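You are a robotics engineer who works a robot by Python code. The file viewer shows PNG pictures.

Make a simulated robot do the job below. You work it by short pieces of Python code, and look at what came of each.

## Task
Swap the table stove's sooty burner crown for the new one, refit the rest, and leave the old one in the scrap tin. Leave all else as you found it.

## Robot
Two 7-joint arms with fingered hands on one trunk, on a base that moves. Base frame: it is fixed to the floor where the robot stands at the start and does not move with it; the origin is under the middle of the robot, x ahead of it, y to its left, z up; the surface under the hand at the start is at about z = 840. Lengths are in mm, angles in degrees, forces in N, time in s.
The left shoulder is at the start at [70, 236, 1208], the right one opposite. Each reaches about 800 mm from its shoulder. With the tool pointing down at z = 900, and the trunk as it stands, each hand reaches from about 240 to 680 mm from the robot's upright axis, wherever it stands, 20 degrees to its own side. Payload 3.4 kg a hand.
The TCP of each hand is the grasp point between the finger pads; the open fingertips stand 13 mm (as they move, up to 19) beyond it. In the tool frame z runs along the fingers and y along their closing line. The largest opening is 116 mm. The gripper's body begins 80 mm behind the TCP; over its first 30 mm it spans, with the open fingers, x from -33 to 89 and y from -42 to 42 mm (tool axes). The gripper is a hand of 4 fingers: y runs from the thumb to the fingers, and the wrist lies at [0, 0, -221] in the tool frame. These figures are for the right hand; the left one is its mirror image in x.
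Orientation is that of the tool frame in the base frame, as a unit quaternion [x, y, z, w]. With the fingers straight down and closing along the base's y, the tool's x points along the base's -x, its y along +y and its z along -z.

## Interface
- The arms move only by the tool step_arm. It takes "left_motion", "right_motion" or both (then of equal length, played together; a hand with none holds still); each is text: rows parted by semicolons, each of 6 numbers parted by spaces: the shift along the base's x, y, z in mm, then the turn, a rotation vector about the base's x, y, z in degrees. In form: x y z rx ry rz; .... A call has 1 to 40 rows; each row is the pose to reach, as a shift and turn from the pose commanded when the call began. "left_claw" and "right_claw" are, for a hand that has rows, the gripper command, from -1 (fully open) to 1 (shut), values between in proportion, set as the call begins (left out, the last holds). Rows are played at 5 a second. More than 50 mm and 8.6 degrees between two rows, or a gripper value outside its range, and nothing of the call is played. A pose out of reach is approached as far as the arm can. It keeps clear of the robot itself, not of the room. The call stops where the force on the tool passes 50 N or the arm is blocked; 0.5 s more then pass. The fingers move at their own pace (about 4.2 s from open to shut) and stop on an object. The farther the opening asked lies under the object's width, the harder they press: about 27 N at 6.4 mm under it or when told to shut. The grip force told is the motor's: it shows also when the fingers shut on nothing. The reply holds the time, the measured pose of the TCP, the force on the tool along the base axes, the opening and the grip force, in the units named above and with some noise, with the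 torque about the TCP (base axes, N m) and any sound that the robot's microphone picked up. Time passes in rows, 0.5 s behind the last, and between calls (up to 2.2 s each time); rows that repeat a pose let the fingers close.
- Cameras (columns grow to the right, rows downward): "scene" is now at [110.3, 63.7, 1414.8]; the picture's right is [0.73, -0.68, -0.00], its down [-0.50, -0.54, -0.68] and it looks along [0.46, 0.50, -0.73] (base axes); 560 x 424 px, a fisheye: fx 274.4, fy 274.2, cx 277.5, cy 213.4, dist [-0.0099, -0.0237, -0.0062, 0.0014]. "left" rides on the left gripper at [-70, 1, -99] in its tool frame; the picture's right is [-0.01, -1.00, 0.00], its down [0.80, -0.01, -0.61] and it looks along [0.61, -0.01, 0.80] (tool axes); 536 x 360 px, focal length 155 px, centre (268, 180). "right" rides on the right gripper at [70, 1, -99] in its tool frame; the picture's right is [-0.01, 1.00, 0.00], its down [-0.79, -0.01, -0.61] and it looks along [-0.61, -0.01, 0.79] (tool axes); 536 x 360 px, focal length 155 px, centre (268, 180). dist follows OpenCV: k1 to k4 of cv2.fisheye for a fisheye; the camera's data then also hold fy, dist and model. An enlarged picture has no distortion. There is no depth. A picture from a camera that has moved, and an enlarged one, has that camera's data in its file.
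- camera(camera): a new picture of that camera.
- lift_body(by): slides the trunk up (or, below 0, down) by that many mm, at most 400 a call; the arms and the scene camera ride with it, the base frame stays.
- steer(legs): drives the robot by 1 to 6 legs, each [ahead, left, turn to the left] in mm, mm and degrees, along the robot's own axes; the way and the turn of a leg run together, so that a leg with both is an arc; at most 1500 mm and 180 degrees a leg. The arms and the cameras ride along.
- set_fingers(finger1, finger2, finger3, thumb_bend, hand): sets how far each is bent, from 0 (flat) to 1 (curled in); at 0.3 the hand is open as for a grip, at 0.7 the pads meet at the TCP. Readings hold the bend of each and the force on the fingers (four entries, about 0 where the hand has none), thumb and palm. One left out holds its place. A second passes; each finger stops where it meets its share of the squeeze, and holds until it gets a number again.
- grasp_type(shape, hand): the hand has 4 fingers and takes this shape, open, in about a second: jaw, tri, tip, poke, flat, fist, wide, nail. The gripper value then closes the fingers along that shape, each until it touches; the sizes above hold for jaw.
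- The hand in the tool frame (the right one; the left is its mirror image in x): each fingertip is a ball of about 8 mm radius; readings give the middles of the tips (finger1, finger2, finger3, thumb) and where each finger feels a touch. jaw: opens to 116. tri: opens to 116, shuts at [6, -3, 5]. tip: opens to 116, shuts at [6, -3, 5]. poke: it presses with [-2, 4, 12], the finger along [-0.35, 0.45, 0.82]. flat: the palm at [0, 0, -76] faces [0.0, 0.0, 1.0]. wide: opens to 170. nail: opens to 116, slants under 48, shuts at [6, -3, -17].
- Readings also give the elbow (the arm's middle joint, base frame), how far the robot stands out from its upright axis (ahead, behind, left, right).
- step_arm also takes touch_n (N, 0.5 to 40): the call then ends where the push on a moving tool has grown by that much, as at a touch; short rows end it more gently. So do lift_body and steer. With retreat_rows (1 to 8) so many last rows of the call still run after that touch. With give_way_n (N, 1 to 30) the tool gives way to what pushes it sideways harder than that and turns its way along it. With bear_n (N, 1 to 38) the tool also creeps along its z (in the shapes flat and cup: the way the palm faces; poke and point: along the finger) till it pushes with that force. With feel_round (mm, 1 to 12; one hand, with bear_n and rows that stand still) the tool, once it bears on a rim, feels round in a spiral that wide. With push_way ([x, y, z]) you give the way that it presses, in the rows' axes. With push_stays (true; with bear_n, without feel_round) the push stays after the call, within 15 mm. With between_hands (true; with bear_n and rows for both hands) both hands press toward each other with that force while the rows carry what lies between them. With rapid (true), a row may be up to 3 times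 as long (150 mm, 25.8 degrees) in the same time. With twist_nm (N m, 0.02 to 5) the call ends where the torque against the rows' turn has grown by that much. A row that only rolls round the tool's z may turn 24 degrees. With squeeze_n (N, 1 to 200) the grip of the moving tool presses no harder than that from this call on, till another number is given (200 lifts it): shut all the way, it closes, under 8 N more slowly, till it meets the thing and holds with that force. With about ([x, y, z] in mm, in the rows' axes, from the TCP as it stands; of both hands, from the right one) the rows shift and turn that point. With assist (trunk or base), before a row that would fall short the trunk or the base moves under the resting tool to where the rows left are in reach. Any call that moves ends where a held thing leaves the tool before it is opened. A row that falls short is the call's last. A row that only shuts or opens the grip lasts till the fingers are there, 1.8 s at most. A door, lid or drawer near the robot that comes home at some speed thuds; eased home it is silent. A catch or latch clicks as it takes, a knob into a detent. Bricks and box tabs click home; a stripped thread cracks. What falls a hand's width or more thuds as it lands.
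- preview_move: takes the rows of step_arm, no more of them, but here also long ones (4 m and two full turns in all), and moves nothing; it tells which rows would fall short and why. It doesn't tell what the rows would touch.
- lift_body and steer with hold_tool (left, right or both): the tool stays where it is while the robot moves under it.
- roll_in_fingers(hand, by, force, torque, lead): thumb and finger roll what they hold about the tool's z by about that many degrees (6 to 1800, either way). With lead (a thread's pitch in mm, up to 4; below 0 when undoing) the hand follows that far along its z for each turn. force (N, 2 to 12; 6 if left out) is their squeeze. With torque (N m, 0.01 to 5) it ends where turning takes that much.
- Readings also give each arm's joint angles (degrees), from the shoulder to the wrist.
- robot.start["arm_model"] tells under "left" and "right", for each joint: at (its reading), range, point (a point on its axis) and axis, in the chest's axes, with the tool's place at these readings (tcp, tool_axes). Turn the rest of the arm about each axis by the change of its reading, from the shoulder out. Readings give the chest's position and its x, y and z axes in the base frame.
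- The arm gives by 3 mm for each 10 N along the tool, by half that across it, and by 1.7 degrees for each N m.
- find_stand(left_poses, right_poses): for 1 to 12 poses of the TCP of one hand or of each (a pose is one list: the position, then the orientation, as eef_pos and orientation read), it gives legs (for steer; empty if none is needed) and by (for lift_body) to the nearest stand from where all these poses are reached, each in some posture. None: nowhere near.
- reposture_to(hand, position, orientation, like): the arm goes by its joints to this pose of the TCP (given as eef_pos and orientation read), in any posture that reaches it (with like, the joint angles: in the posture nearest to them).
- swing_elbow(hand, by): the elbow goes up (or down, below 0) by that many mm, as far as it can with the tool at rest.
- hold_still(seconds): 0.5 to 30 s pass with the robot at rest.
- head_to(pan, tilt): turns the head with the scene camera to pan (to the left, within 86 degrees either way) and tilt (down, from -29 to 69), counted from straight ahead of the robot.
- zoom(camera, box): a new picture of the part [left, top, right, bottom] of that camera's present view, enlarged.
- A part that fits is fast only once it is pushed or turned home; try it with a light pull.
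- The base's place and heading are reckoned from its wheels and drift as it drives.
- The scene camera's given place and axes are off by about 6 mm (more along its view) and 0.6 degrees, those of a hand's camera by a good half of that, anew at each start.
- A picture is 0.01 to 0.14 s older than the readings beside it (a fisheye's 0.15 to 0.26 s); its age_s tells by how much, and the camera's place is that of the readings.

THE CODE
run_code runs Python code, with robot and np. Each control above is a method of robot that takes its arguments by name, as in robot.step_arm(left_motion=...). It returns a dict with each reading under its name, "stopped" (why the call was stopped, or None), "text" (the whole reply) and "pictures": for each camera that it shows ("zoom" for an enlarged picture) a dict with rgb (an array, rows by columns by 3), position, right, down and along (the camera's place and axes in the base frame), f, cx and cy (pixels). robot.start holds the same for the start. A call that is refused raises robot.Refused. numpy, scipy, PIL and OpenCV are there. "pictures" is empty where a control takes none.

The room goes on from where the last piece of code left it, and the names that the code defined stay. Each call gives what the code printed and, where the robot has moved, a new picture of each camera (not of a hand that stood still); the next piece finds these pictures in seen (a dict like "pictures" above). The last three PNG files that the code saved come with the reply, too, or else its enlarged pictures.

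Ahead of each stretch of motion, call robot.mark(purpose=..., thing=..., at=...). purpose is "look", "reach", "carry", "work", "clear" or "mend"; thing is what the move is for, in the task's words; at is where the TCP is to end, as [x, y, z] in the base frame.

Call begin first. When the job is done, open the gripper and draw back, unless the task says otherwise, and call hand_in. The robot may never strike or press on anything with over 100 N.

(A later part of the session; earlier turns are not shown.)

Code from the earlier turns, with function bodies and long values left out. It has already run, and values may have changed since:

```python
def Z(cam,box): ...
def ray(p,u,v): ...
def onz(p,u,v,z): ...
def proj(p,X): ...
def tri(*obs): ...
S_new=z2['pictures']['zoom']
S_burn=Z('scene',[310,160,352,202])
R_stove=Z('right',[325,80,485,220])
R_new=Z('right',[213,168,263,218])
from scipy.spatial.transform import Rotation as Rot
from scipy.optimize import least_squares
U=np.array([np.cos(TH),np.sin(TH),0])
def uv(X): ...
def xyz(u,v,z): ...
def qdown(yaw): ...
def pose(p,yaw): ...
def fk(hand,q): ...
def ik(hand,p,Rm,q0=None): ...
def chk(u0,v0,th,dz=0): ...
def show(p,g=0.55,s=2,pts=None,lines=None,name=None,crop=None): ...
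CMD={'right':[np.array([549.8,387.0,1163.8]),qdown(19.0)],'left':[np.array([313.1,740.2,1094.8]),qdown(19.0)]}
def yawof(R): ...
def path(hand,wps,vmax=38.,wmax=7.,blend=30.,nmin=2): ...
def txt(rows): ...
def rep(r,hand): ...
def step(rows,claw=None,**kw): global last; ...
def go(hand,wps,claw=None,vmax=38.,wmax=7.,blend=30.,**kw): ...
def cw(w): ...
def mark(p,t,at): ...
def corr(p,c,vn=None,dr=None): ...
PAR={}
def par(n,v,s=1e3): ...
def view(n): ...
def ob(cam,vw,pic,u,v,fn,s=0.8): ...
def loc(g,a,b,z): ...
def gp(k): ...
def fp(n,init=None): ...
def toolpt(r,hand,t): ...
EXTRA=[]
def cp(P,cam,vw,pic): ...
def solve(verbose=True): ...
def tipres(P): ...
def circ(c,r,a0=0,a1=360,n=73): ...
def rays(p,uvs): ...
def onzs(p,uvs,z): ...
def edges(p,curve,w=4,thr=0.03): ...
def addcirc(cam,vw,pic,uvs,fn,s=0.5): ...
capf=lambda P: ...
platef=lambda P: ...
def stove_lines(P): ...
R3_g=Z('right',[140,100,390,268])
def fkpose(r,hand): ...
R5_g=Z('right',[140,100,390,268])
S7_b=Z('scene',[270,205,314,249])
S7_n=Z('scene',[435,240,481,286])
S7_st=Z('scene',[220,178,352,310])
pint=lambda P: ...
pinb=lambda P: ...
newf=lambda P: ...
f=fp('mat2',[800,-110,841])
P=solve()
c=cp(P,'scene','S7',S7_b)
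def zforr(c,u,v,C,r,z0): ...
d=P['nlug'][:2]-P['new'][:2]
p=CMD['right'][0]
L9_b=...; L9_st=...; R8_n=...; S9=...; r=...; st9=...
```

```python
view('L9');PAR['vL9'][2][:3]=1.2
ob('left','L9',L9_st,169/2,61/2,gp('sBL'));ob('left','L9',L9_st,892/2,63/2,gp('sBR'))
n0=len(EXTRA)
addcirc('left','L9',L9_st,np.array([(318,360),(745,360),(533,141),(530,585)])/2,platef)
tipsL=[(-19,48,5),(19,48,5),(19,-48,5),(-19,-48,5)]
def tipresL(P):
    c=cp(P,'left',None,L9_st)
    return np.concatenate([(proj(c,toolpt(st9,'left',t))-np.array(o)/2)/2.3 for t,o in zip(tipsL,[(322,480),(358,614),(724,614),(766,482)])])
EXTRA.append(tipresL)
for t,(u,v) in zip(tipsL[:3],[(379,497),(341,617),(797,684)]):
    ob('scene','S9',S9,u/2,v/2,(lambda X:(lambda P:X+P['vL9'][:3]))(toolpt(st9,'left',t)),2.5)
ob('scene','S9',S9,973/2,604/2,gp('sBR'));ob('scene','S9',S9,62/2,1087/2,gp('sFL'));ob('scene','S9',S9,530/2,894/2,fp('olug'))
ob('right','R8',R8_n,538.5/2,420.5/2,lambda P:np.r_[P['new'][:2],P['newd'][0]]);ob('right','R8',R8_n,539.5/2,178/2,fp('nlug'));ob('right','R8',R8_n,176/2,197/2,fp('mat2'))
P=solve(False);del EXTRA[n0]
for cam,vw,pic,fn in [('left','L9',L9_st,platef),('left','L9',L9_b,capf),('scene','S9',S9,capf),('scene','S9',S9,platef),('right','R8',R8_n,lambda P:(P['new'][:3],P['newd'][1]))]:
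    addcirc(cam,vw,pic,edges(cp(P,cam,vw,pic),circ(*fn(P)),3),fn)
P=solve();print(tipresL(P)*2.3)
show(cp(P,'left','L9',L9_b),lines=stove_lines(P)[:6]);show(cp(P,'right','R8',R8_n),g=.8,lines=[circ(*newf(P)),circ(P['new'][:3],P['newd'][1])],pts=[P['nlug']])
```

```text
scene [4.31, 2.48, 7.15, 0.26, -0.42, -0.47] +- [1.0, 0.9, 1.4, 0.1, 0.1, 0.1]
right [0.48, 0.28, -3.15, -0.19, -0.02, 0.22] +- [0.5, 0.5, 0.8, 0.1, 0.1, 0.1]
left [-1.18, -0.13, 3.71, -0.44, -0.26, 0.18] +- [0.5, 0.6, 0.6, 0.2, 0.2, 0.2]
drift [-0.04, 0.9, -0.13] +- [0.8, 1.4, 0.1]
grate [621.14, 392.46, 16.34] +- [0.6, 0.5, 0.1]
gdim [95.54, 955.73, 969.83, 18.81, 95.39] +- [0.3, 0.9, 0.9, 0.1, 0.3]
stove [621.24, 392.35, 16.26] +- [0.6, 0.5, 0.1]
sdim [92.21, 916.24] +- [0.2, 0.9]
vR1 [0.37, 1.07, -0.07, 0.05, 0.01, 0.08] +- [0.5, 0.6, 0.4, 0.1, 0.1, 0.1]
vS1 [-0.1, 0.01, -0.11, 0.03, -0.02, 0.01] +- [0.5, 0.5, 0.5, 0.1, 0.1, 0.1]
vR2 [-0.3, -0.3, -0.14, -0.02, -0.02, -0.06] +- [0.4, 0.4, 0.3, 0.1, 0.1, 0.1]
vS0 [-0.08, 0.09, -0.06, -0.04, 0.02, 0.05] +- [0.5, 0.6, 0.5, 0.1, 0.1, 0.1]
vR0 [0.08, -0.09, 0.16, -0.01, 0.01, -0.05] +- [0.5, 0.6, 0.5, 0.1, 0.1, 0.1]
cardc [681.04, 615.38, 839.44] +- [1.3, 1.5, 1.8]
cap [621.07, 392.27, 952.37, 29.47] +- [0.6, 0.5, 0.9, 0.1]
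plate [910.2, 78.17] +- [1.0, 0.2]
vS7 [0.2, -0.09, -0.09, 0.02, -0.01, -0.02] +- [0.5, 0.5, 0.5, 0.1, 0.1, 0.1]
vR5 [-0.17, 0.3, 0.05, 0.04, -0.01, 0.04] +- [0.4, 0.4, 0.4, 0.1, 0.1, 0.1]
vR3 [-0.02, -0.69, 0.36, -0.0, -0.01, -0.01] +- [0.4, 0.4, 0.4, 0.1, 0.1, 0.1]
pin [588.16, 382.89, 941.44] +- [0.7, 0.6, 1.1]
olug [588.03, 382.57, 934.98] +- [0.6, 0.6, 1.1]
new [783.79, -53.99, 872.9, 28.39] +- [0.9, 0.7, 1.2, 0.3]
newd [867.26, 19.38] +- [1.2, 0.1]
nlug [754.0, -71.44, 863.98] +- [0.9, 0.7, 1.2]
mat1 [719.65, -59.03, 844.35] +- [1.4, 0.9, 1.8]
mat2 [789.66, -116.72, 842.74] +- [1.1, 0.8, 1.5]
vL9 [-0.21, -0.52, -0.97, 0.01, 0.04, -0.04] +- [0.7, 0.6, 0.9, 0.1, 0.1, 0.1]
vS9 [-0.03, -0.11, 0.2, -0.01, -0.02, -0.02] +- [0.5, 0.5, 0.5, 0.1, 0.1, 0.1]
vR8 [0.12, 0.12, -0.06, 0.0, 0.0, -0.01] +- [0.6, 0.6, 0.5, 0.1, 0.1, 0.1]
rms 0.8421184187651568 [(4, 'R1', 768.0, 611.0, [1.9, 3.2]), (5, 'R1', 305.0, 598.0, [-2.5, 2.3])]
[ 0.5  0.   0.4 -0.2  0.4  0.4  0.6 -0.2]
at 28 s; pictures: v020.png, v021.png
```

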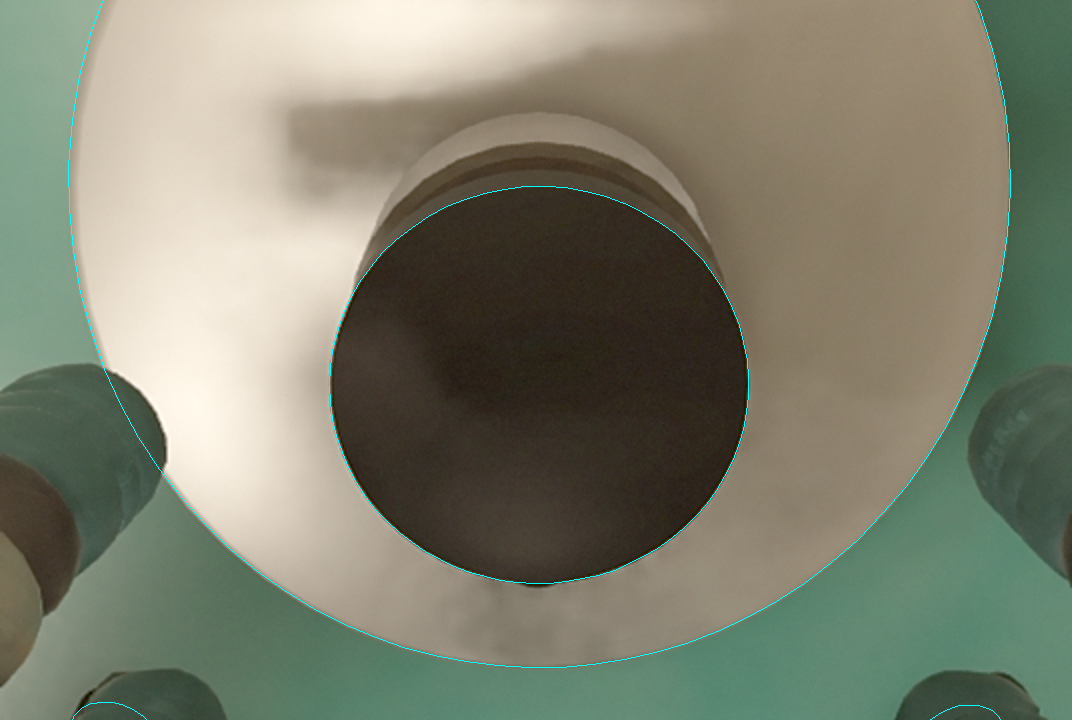

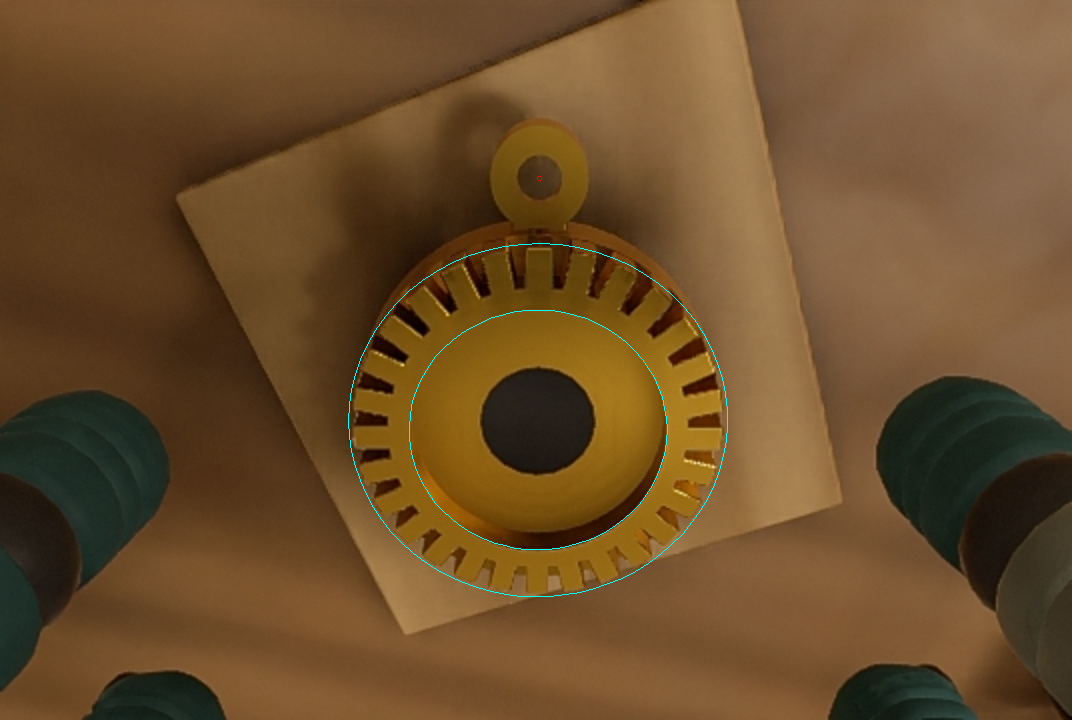

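```python
def fitcirc(c,C,r,free='xyz',w=4,a0=0,a1=360,it=2,arcs=None):
    x=np.r_[C,r].astype(float);idx=['xyzr'.index(k) for k in free]
    for k in range(it):
        e=[edges(c,circ(x[:3],x[3],b0,b1,max(4,int((b1-b0)/4))),w if k==0 else 2.5) for b0,b1 in (arcs or [(a0,a1)])]
        e=np.vstack([q for q in e if len(q)])
        def f(y):
            z=x.copy();z[idx]=y;return np.linalg.norm(onzs(c,e,z[2])[:,:2]-z[:2],axis=1)-z[3]
        o=least_squares(f,x[idx],loss='cauchy',f_scale=.15);x[idx]=o.x
    return x,len(e),float(np.median(abs(o.fun)))
def intool(r,hand,X): return Rot.from_quat(r[hand+'_orientation']).inv().apply(np.array(X)-r[hand+'_eef_pos'])
CMD['left'][0]=np.array(st9['left_eef_pos'])+P['vL9'][:3]
mark('reach','burner cap',[621.1,392.3,954.5])
r=go('left',[([621.1,392.3,975],16.2),([621.1,392.3,954.5],16.2)],claw=cw(64),vmax=20)
st10=r
L10=Z('left',[188,110,348,250]);c=cp(P,'left',None,L10)
x=fitcirc(c,P['cap'][:3],P['cap'][3],w=8);print(x,intool(r,'left',x[0][:3]))
show(c,lines=[circ(x[0][:3],x[0][3])])
S10=Z('scene',[260,190,320,250]);show(S10)
```

```text
left t 29.4 stopped: None pos [619.6, 395.4, 955.7] ypr [16.2 -0.   0.1] cmd [621.1 392.3 954.5] [16.2  0.   0. ]
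   F [-0.2, 0.0, -0.5] T [-0.02, 0.0, 0.03] w 63.8 gf 0.0 [0.0, 0.0, 0.1, 0.1, 0.0, 0.0]
   tips [[-18.9, 39.9, 5.3], [19.8, 40.3, 4.6], [19.0, -39.8, 5.4], [-19.0, -39.4, 5.5]] q [91.4, 13.9, -97.7, 69.6, -86.2, 83.5, -37.4] elbow [356.6, 550.5, 1209.7]
   * left joints allow a turn about the tool's z of [130.0, -210.0]
(array([622. , 391.9, 952.8,  29.5]), 89, 0.009152597928579809) [-1.3 -4.   2.9]
at 29 s; pictures: scene, left, v022.png, v023.png
```

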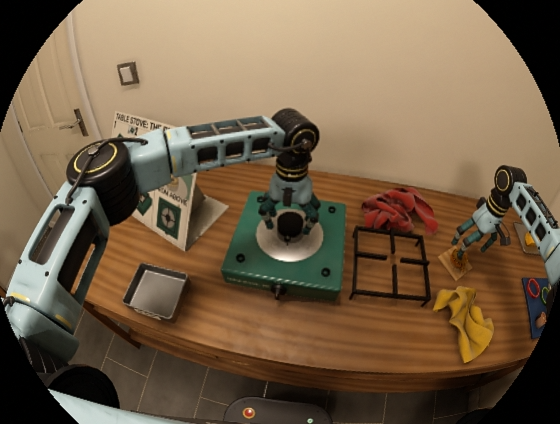

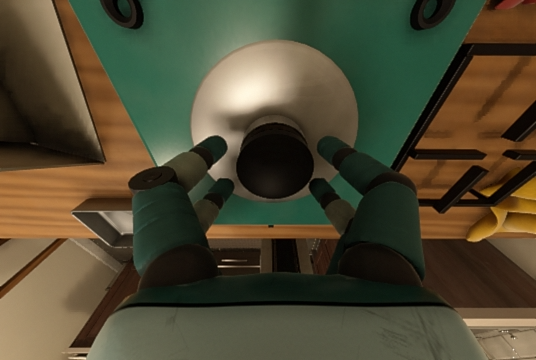

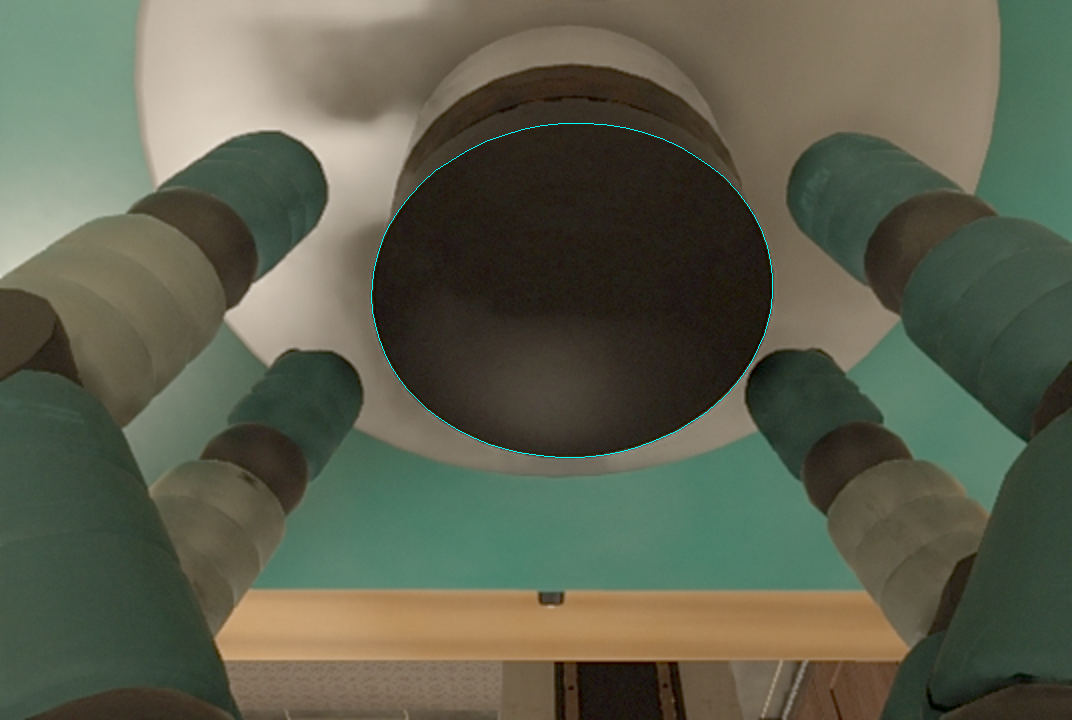

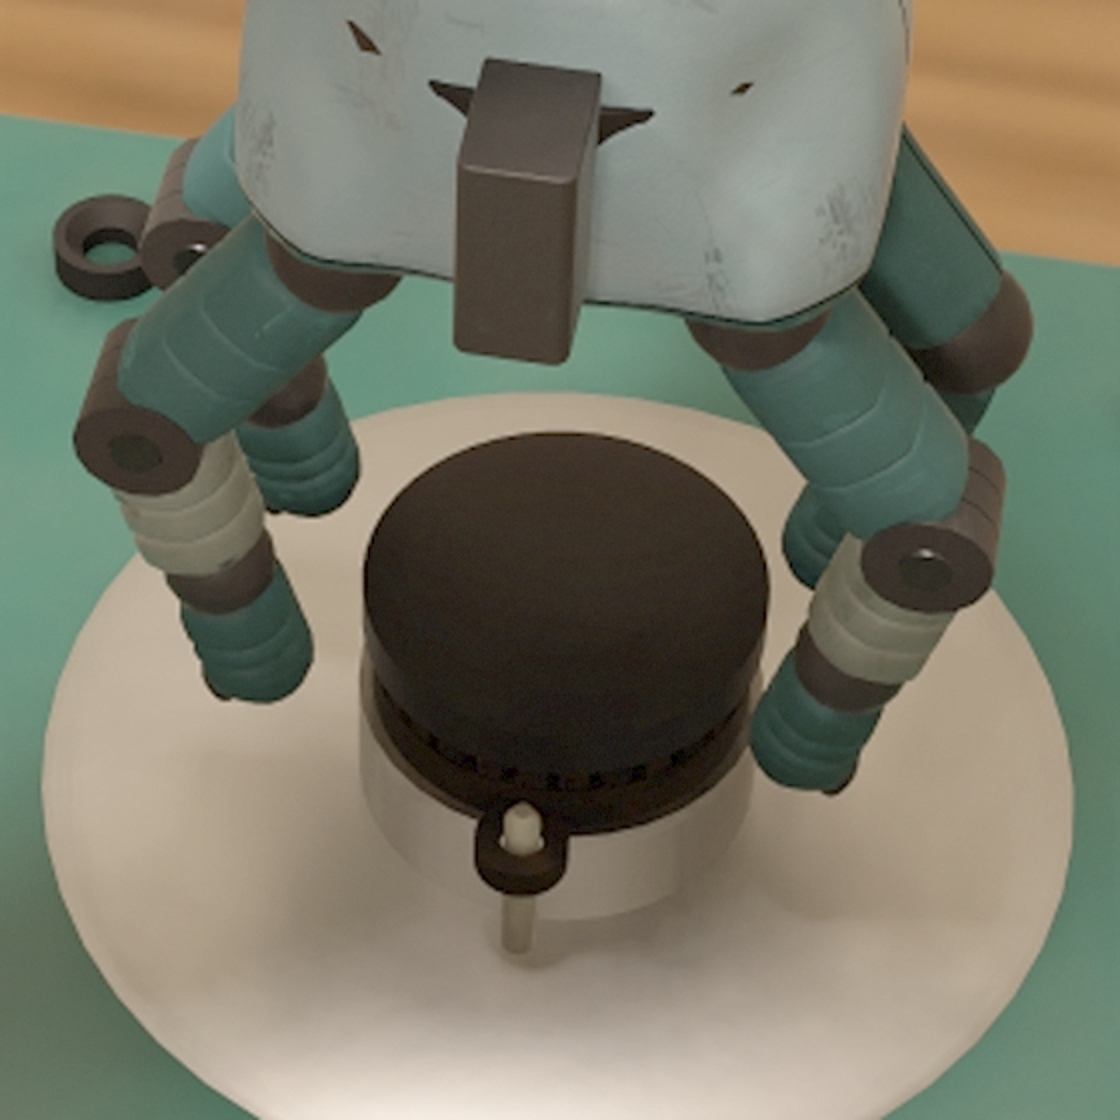

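```python
CMD['left'][0]=np.array([621.8,395.7,954.4])
r=step({'left':[[1.2,-3.3,-0.6,0,0,0]]*2},{'left':cw(57)})
L11=Z('left',[188,110,348,250]);c=cp(P,'left',None,L11)
x=fitcirc(c,P['cap'][:3],P['cap'][3],w=8);e=intool(r,'left',x[0][:3]);print(x,e)
if np.linalg.norm(e[:2])<1.6 and 0.8<e[2]<3:
    r=step({'left':[[0,0,0,0,0,0]]},{'left':cw(40)},squeeze_n=10)
    st11=r
    L11=Z('left',[188,110,348,250]);c=cp(P,'left',None,L11)
    x=fitcirc(c,P['cap'][:3],P['cap'][3],w=8);e=intool(r,'left',x[0][:3]);print(x,e)
show(c,lines=[circ(x[0][:3],x[0][3])])
```

```text
left t 30.4 stopped: None pos [623.0, 392.5, 954.0] ypr [16.2 -0.   0.1] cmd [623.  392.4 953.8] [16.2  0.   0. ]
   F [0.4, 0.3, -0.1] T [0.0, -0.03, -0.02] w 57.9 gf 0.2 [0.1, 0.0, 0.0, 0.0, 0.0, 0.0]
   tips [[-19.2, 37.7, 4.9], [18.9, 36.6, 4.8], [18.4, -37.2, 5.9], [-19.2, -37.3, 5.6]] q [91.3, 13.2, -97.6, 68.8, -86.2, 83.6, -37.5] elbow [357.9, 547.0, 1210.1]
   * left joints allow a turn about the tool's z of [130.0, -210.0]
(array([623.3, 391.6, 953.9,  29.5]), 88, 0.02286958350033963) [-0.1 -1.   0.1]
at 30 s; pictures: scene, left, v024.png
```

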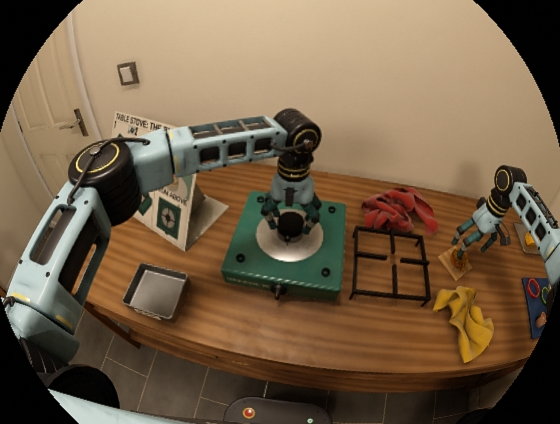

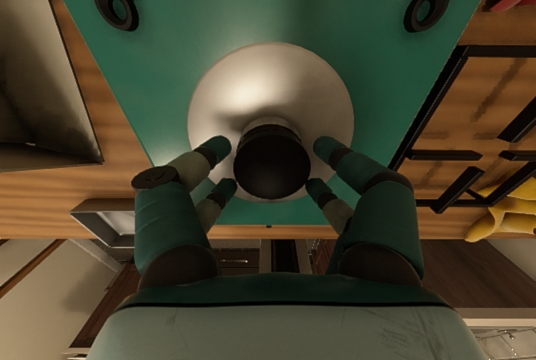

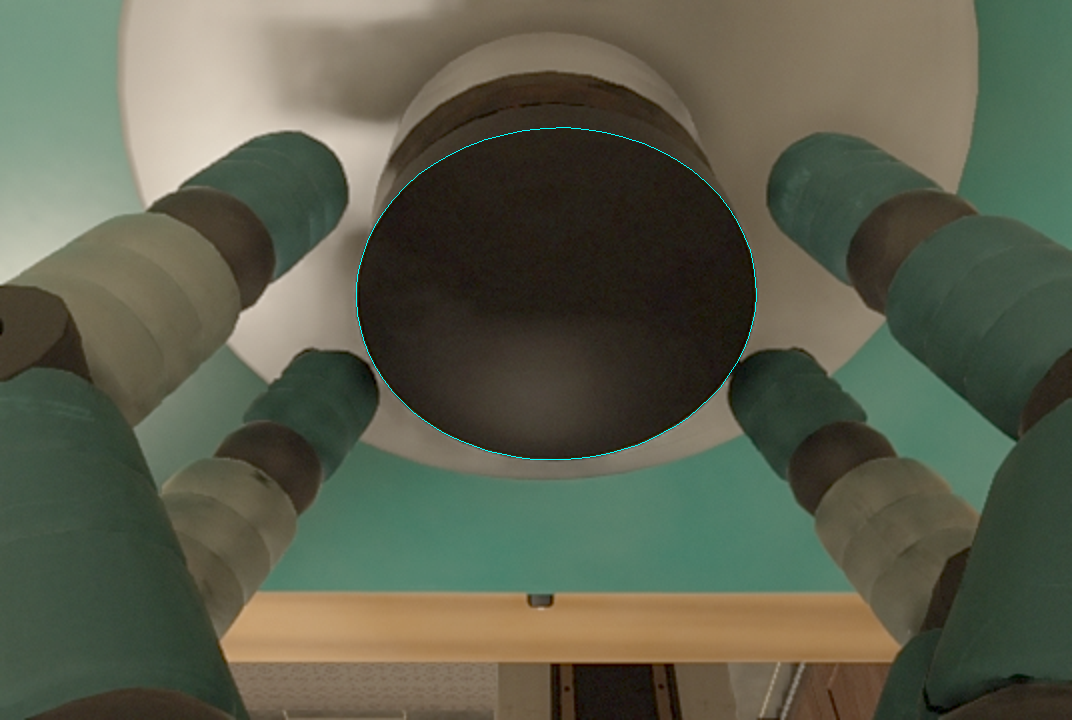

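```python
r=step({'left':[[-0.2,-0.6,0.6,0,0,0]]},{'left':cw(38)},squeeze_n=10)
st11=r;CAP_CMD=[CMD['left'][0].copy(),CMD['left'][1]]
L11=Z('left',[188,110,348,250]);show(L11)
ff=r['left_finger forces']
if min(ff[0],ff[1],ff[2],ff[4])>2:
    CT=xyz(505,305,860)
    mark('carry','burner cap to the table',CT)
    r=go('left',[(CMD['left'][0]+[0,0,35],16.2)],vmax=12)
    st12=r
    L12=Z('left',[188,110,348,250]);show(L12);S12=Z('scene',[260,190,320,250]);show(S12)
```

```text
left t 31.8 stopped: None pos [622.6, 392.1, 953.7] ypr [16.2 -0.   0.1] cmd [622.8 391.8 954.4] [16.2  0.   0. ]
   F [0.4, 0.0, -0.2] T [0.0, 0.01, -0.03] w 42.9 gf 10.4 [9.7, 8.3, 8.8, 0.0, 8.9, 0.0]
   tips [[-19.4, 30.2, 5.5], [18.9, 30.2, 4.9], [18.7, -29.2, 5.0], [-19.3, -27.9, 3.8]] q [91.3, 13.2, -97.6, 69.0, -86.2, 83.6, -37.3] elbow [358.3, 546.9, 1210.0]
   * left_touch [[-16.3, 25.5, 4.4], [15.3, 24.7, 5.1], [15.6, -23.9, 5.3], [-15.9, -23.1, 3.7]]
   * left joints allow a turn about the tool's z of [130.0, -210.0]
left t 33.4 stopped: None pos [623.7, 392.0, 989.1] ypr [16.2 -0.   0.1] cmd [622.8 391.8 989.4] [16.2  0.   0. ]
   F [0.5, -0.4, -1.1] T [0.02, 0.0, 0.0] w 42.6 gf 10.3 [9.6, 8.4, 8.7, 0.1, 8.7, 0.1]
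   tips [[-19.4, 30.2, 5.5], [18.9, 30.2, 4.9], [18.7, -29.2, 5.0], [-19.3, -27.9, 3.8]] q [94.4, 13.3, -95.7, 69.0, -84.4, 87.1, -37.4] elbow [359.1, 547.4, 1223.3]
   * left_touch [[-15.9, 25.2, 4.1], [16.1, 25.1, 4.8], [16.2, -23.2, 4.6], [-17.2, -22.5, 4.3]]
   * left joints allow a turn about the tool's z of [130.0, -210.0]
at 33 s; pictures: scene, left, v025.png, v026.png, v027.png
```

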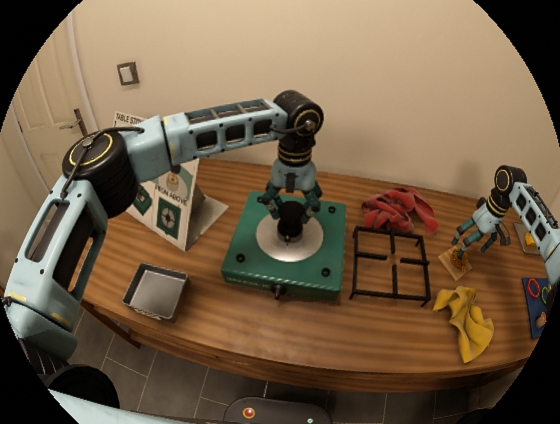

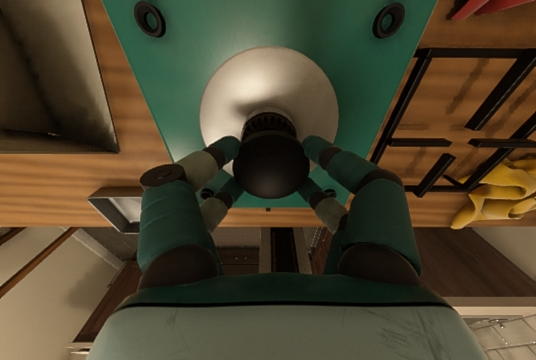

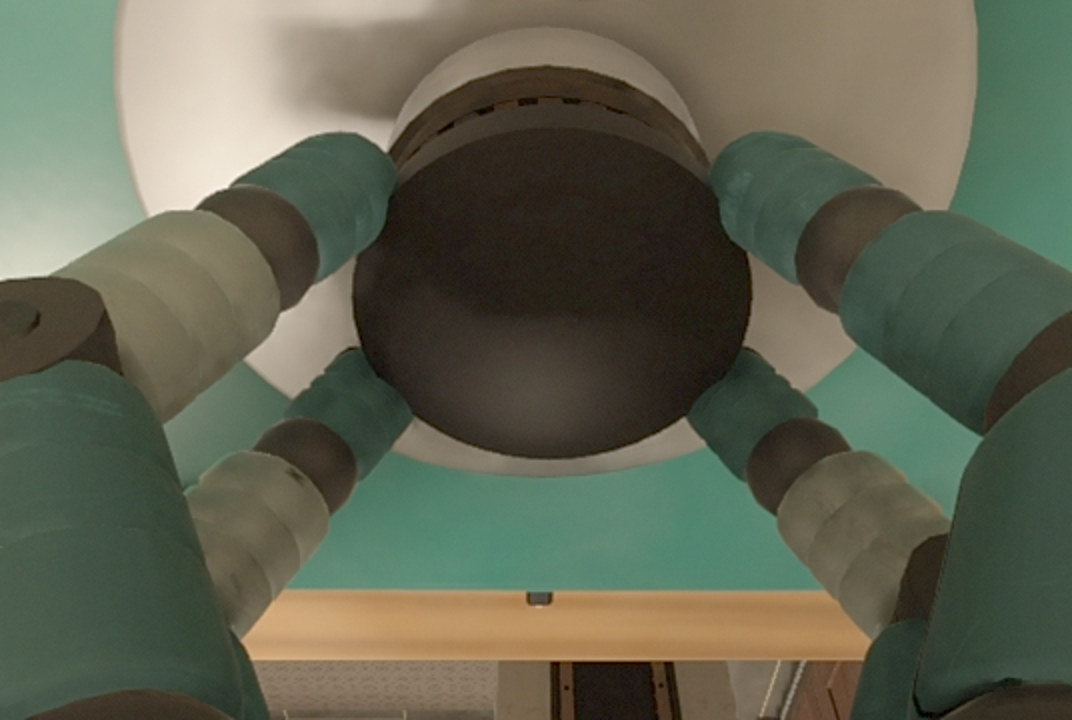

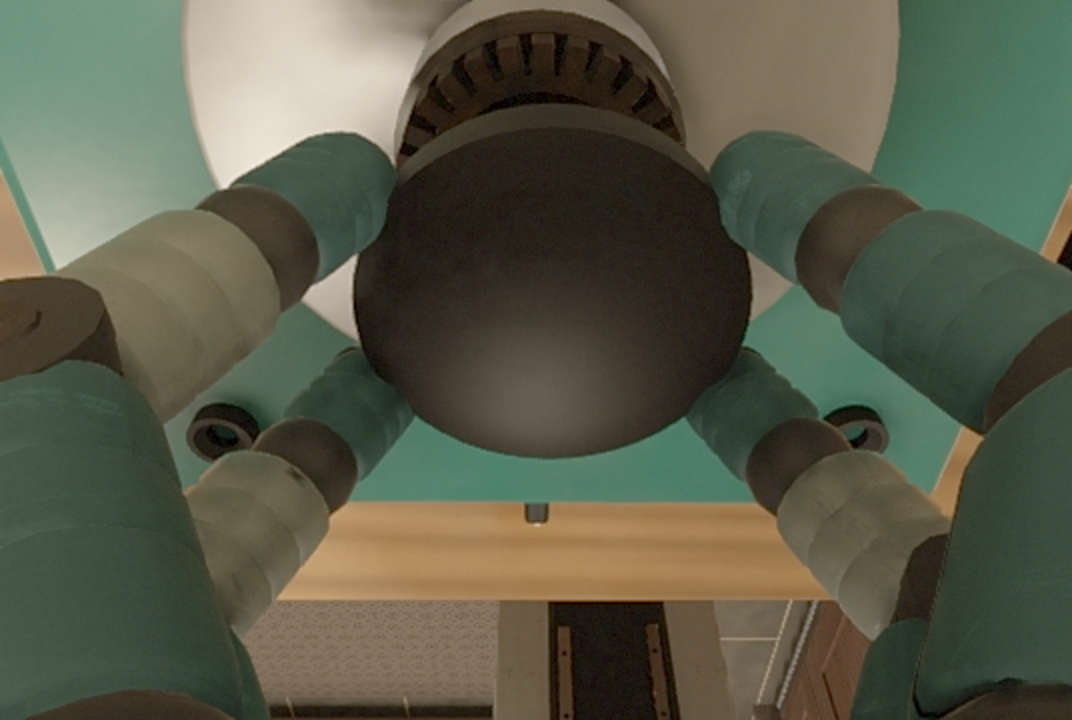

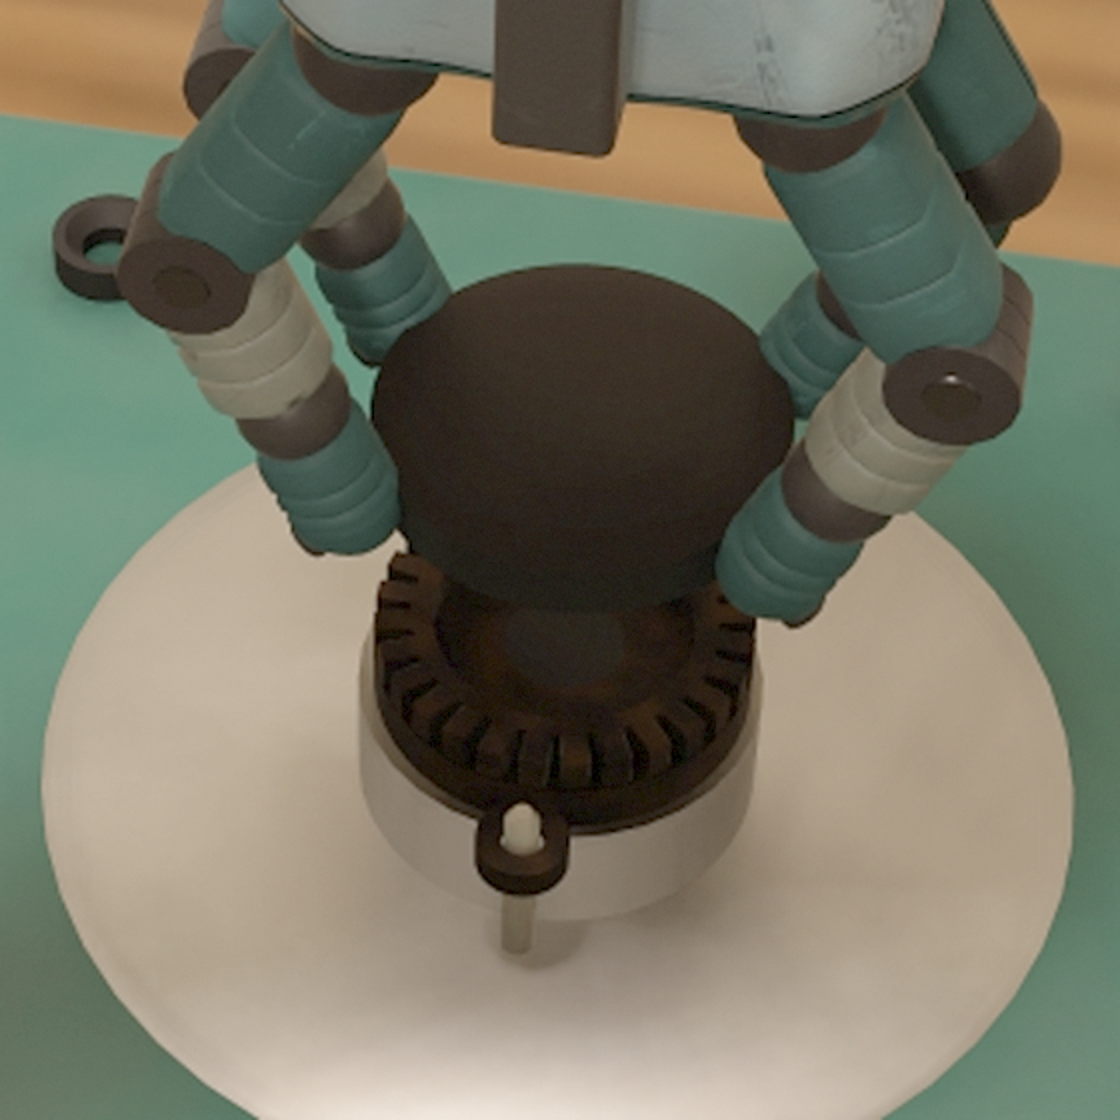

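```python
CT=xyz(503,305,854)
mark('carry','burner cap to the table',CT)
rows=path('left',[(CT+[0,0,130],16.2,70),(CT+[0,0,8],16.2)],vmax=36)
r=step({'left':rows})
if not r['stopped']:
    pre=CMD['left'][0].copy()
    r=step({'left':[[0,0,-z,0,0,0] for z in (3,5.5,7.5,9,10.5,12,13.5,15)]},touch_n=2)
    CMD['left']=[np.r_[pre[:2],CMD['left'][0][2]],qdown(16.2)]
st13=r
L13=Z('left',[188,110,348,250]);show(L13)
S13_b=Z('scene',[270,205,314,249]);show(S13_b)
S13=Z('scene',[190,290,260,360]);show(S13)
```

```text
left t 37.0 stopped: None pos [392.2, 437.1, 863.0] ypr [16.2 -0.   0.1] cmd [394.1 436.7 862. ] [16.2  0.   0. ]
   F [-1.0, -1.1, -2.6] T [0.03, 0.02, 0.01] w 43.0 gf 9.8 [9.3, 9.2, 9.1, 0.1, 10.0, 0.1]
   tips [[-19.4, 30.2, 5.5], [18.9, 30.2, 4.9], [19.0, -28.4, 4.2], [-17.8, -27.6, 3.2]] q [86.0, 51.3, -111.3, 128.4, -107.8, 72.7, -12.5] elbow [229.3, 675.9, 1184.3]
   * left_touch [[-16.1, 24.9, 5.2], [15.9, 24.5, 5.1], [16.1, -23.6, 4.5], [-15.8, -24.3, 3.8]]
   * left joints allow a turn about the tool's z of [160.0, -190.0]
left t 38.8 stopped: stopped in row 7 (left hand): the force on the tool changed by as much as was asked; the commanded pose now lies on the row's line, as far along as the tool got pos [393.6, 435.5, 854.2] ypr [16.2 -0.   0.1] cmd [393.6 435.5 854.2] [16.2 -0.   0.1]
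   F [-0.1, -0.8, -2.0] T [0.02, -0.01, 0.01] w 42.8 gf 10.0 [9.3, 9.3, 9.2, 0.0, 9.9, 0.0]
   tips [[-19.4, 30.2, 5.5], [18.9, 30.2, 4.9], [19.0, -28.4, 4.2], [-17.8, -27.6, 3.2]] q [84.6, 50.6, -111.9, 127.4, -109.3, 71.8, -12.2] elbow [231.3, 673.8, 1180.8]
   * left_touch [[-15.6, 24.4, 5.5], [16.0, 25.0, 4.9], [15.9, -23.6, 4.3], [-15.6, -24.4, 4.1]]
   * left joints allow a turn about the tool's z of [160.0, -190.0]
   * stopped in row 7 (left hand) the force on the tool changed by as much as was asked; the commanded pose now lies on the row's line, as far along as the tool got
at 39 s; pictures: scene, left, v028.png, v029.png, v030.png
```

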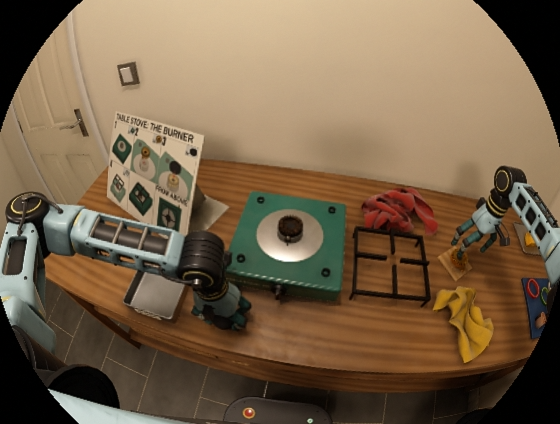

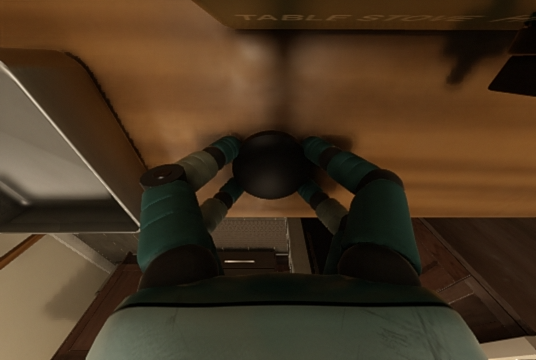

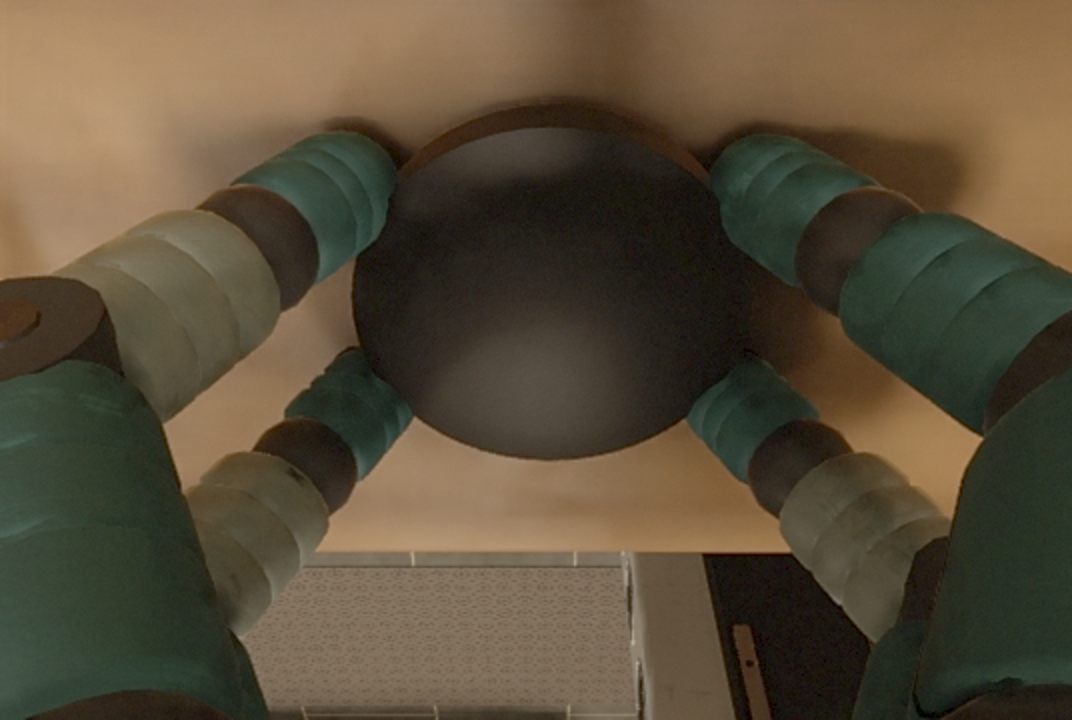

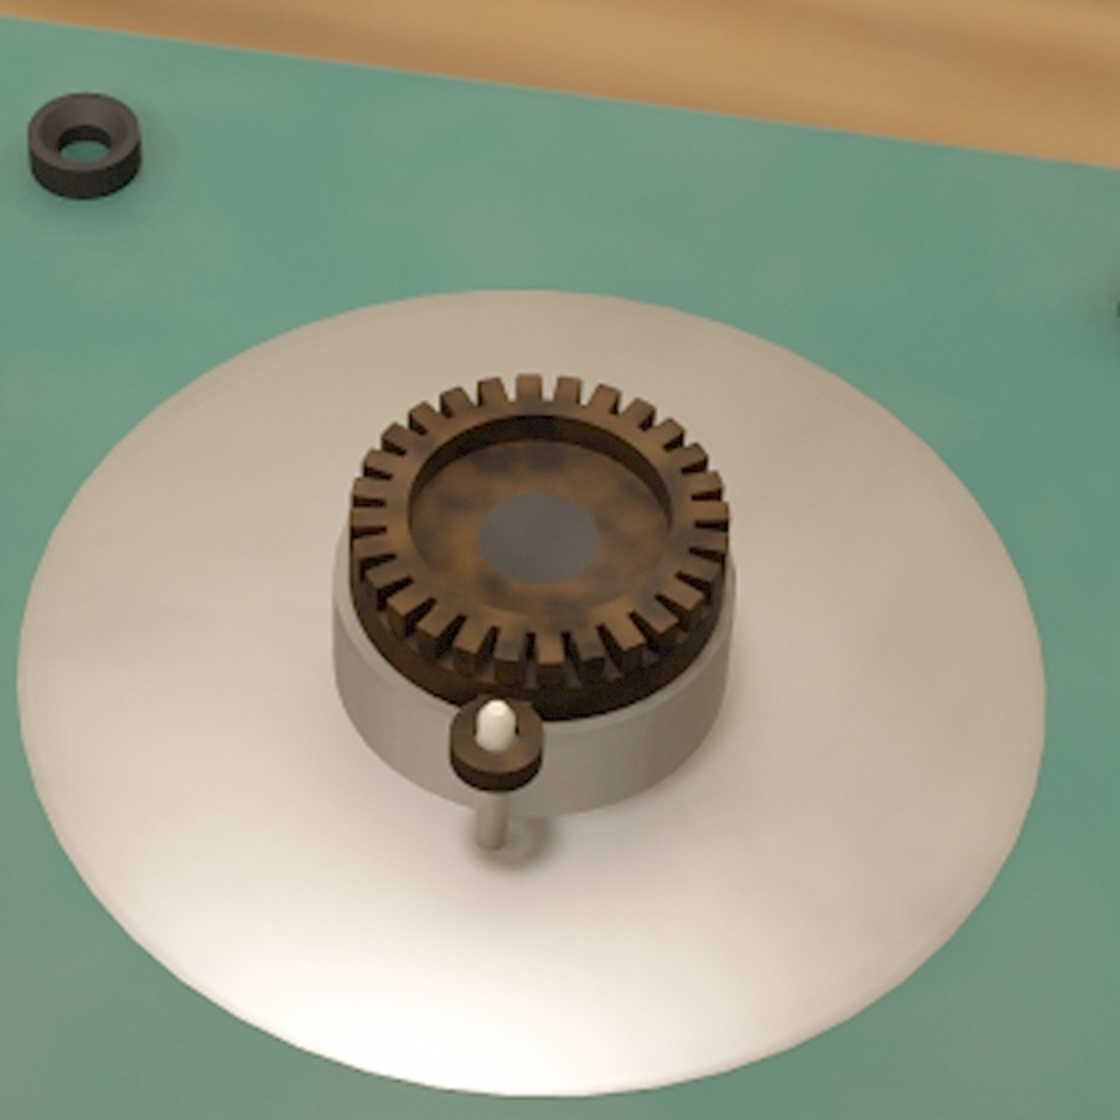

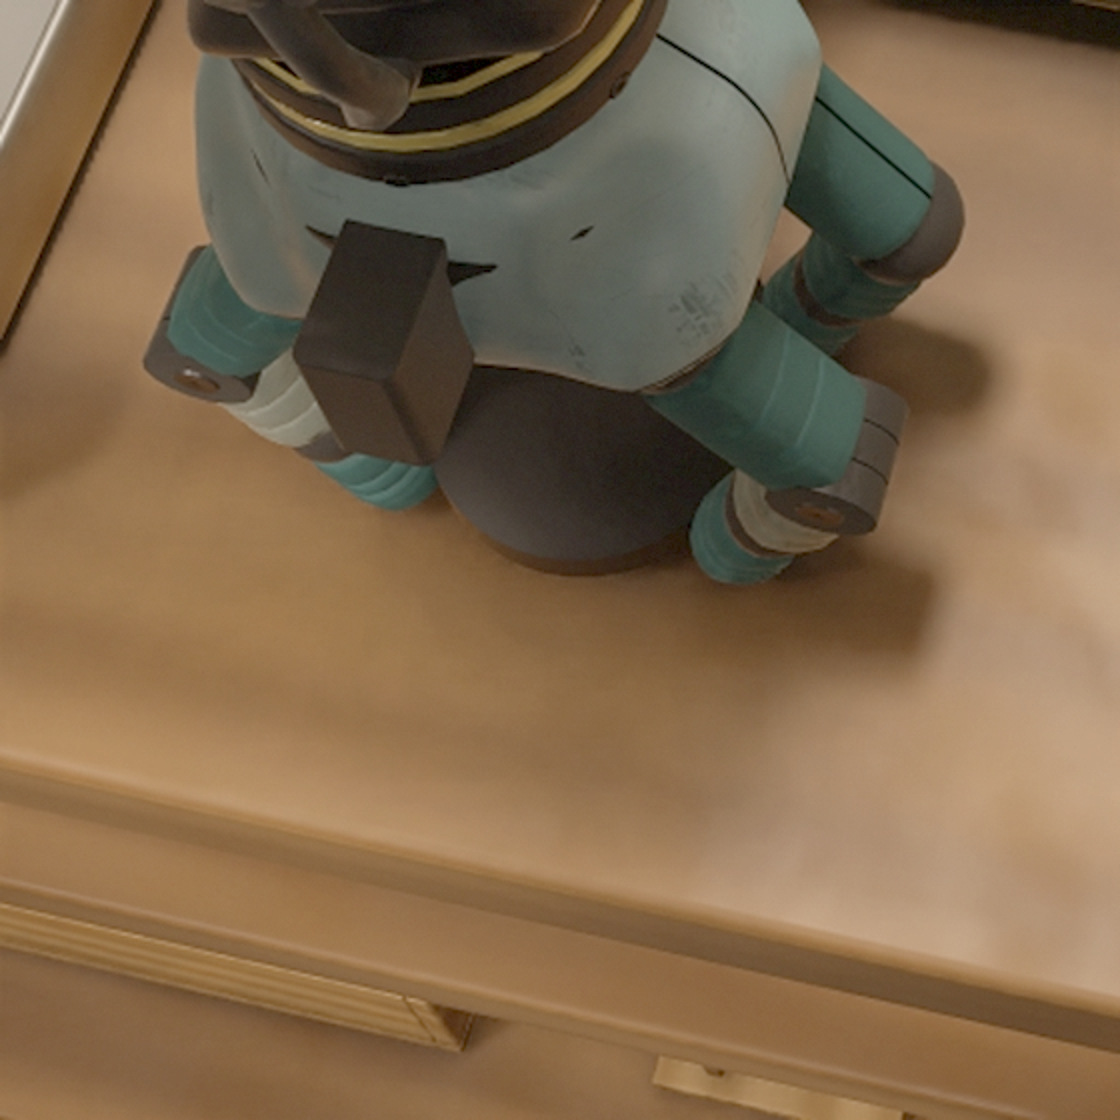

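```python
mark('clear','burner cap',CMD['left'][0])
r=step({'left':[[0,0,0,0,0,0]]},{'left':cw(62)})
st14=r;CAPT_CMD=[CMD['left'][0].copy(),CMD['left'][1]]
L14=Z('left',[188,110,348,250]);show(L14)
OC=np.array([622.3,391.8,943.5])
mark('reach','sooty burner crown',OC)
p=CMD['left'][0]
r=go('left',[(np.r_[p[:2],985]+10*U,16.2,70),(OC+[0,0,52],16.2,28),(OC,16.2)],vmax=34)
st15=r
L15=Z('left',[188,110,348,250]);c=cp(P,'left',None,L15)
x=fitcirc(c,[621.5,392,944.5],19.3,free='xy',w=8);e=intool(r,'left',x[0][:3]);print(x,e)
show(c,lines=[circ(x[0][:3],x[0][3]),circ(x[0][:3],27.5)])
```

```text
left t 40.0 stopped: None pos [392.1, 434.0, 852.9] ypr [16.2 -0.   0.1] cmd [394.1 436.7 854.2] [16.2  0.   0. ]
   F [0.4, -0.5, -0.7] T [-0.01, 0.0, 0.04] w 62.1 gf 0.1 [0.1, 0.0, 0.1, 0.0, 0.0, 0.0]
   tips [[-19.2, 40.3, 4.7], [19.6, 38.5, 4.1], [19.1, -38.4, 5.4], [-19.2, -39.0, 4.8]] q [84.5, 50.4, -111.8, 127.3, -109.3, 71.8, -12.1] elbow [233.0, 675.1, 1179.9]
   * left_mean force [0.02, 0.13, -0.16]
   * right_mean force [0.11, 0.07, 0.15]
   * left joints allow a turn about the tool's z of [160.0, -190.0]
left t 43.4 stopped: None pos [622.6, 388.9, 941.7] ypr [16.2  0.1  0.1] cmd [622.3 391.8 943.5] [16.2  0.   0. ]
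   F [-0.2, 0.2, 0.5] T [0.04, -0.04, 0.0] w 62.0 gf 0.0 [0.0, 0.0, 0.0, 0.0, 0.1, 0.1]
   tips [[-18.4, 38.8, 4.6], [19.6, 38.5, 4.1], [19.4, -38.7, 5.2], [-19.2, -39.0, 4.8]] q [90.1, 12.7, -98.3, 68.5, -86.9, 82.3, -37.2] elbow [356.6, 547.3, 1204.7]
   * left joints allow a turn about the tool's z of [130.0, -210.0]
(array([621.6, 391.2, 944.5,  19.3]), 89, 0.2282311191720865) [ 0.3  2.5 -2.8]
at 43 s; pictures: scene, left, v031.png, v032.png
```

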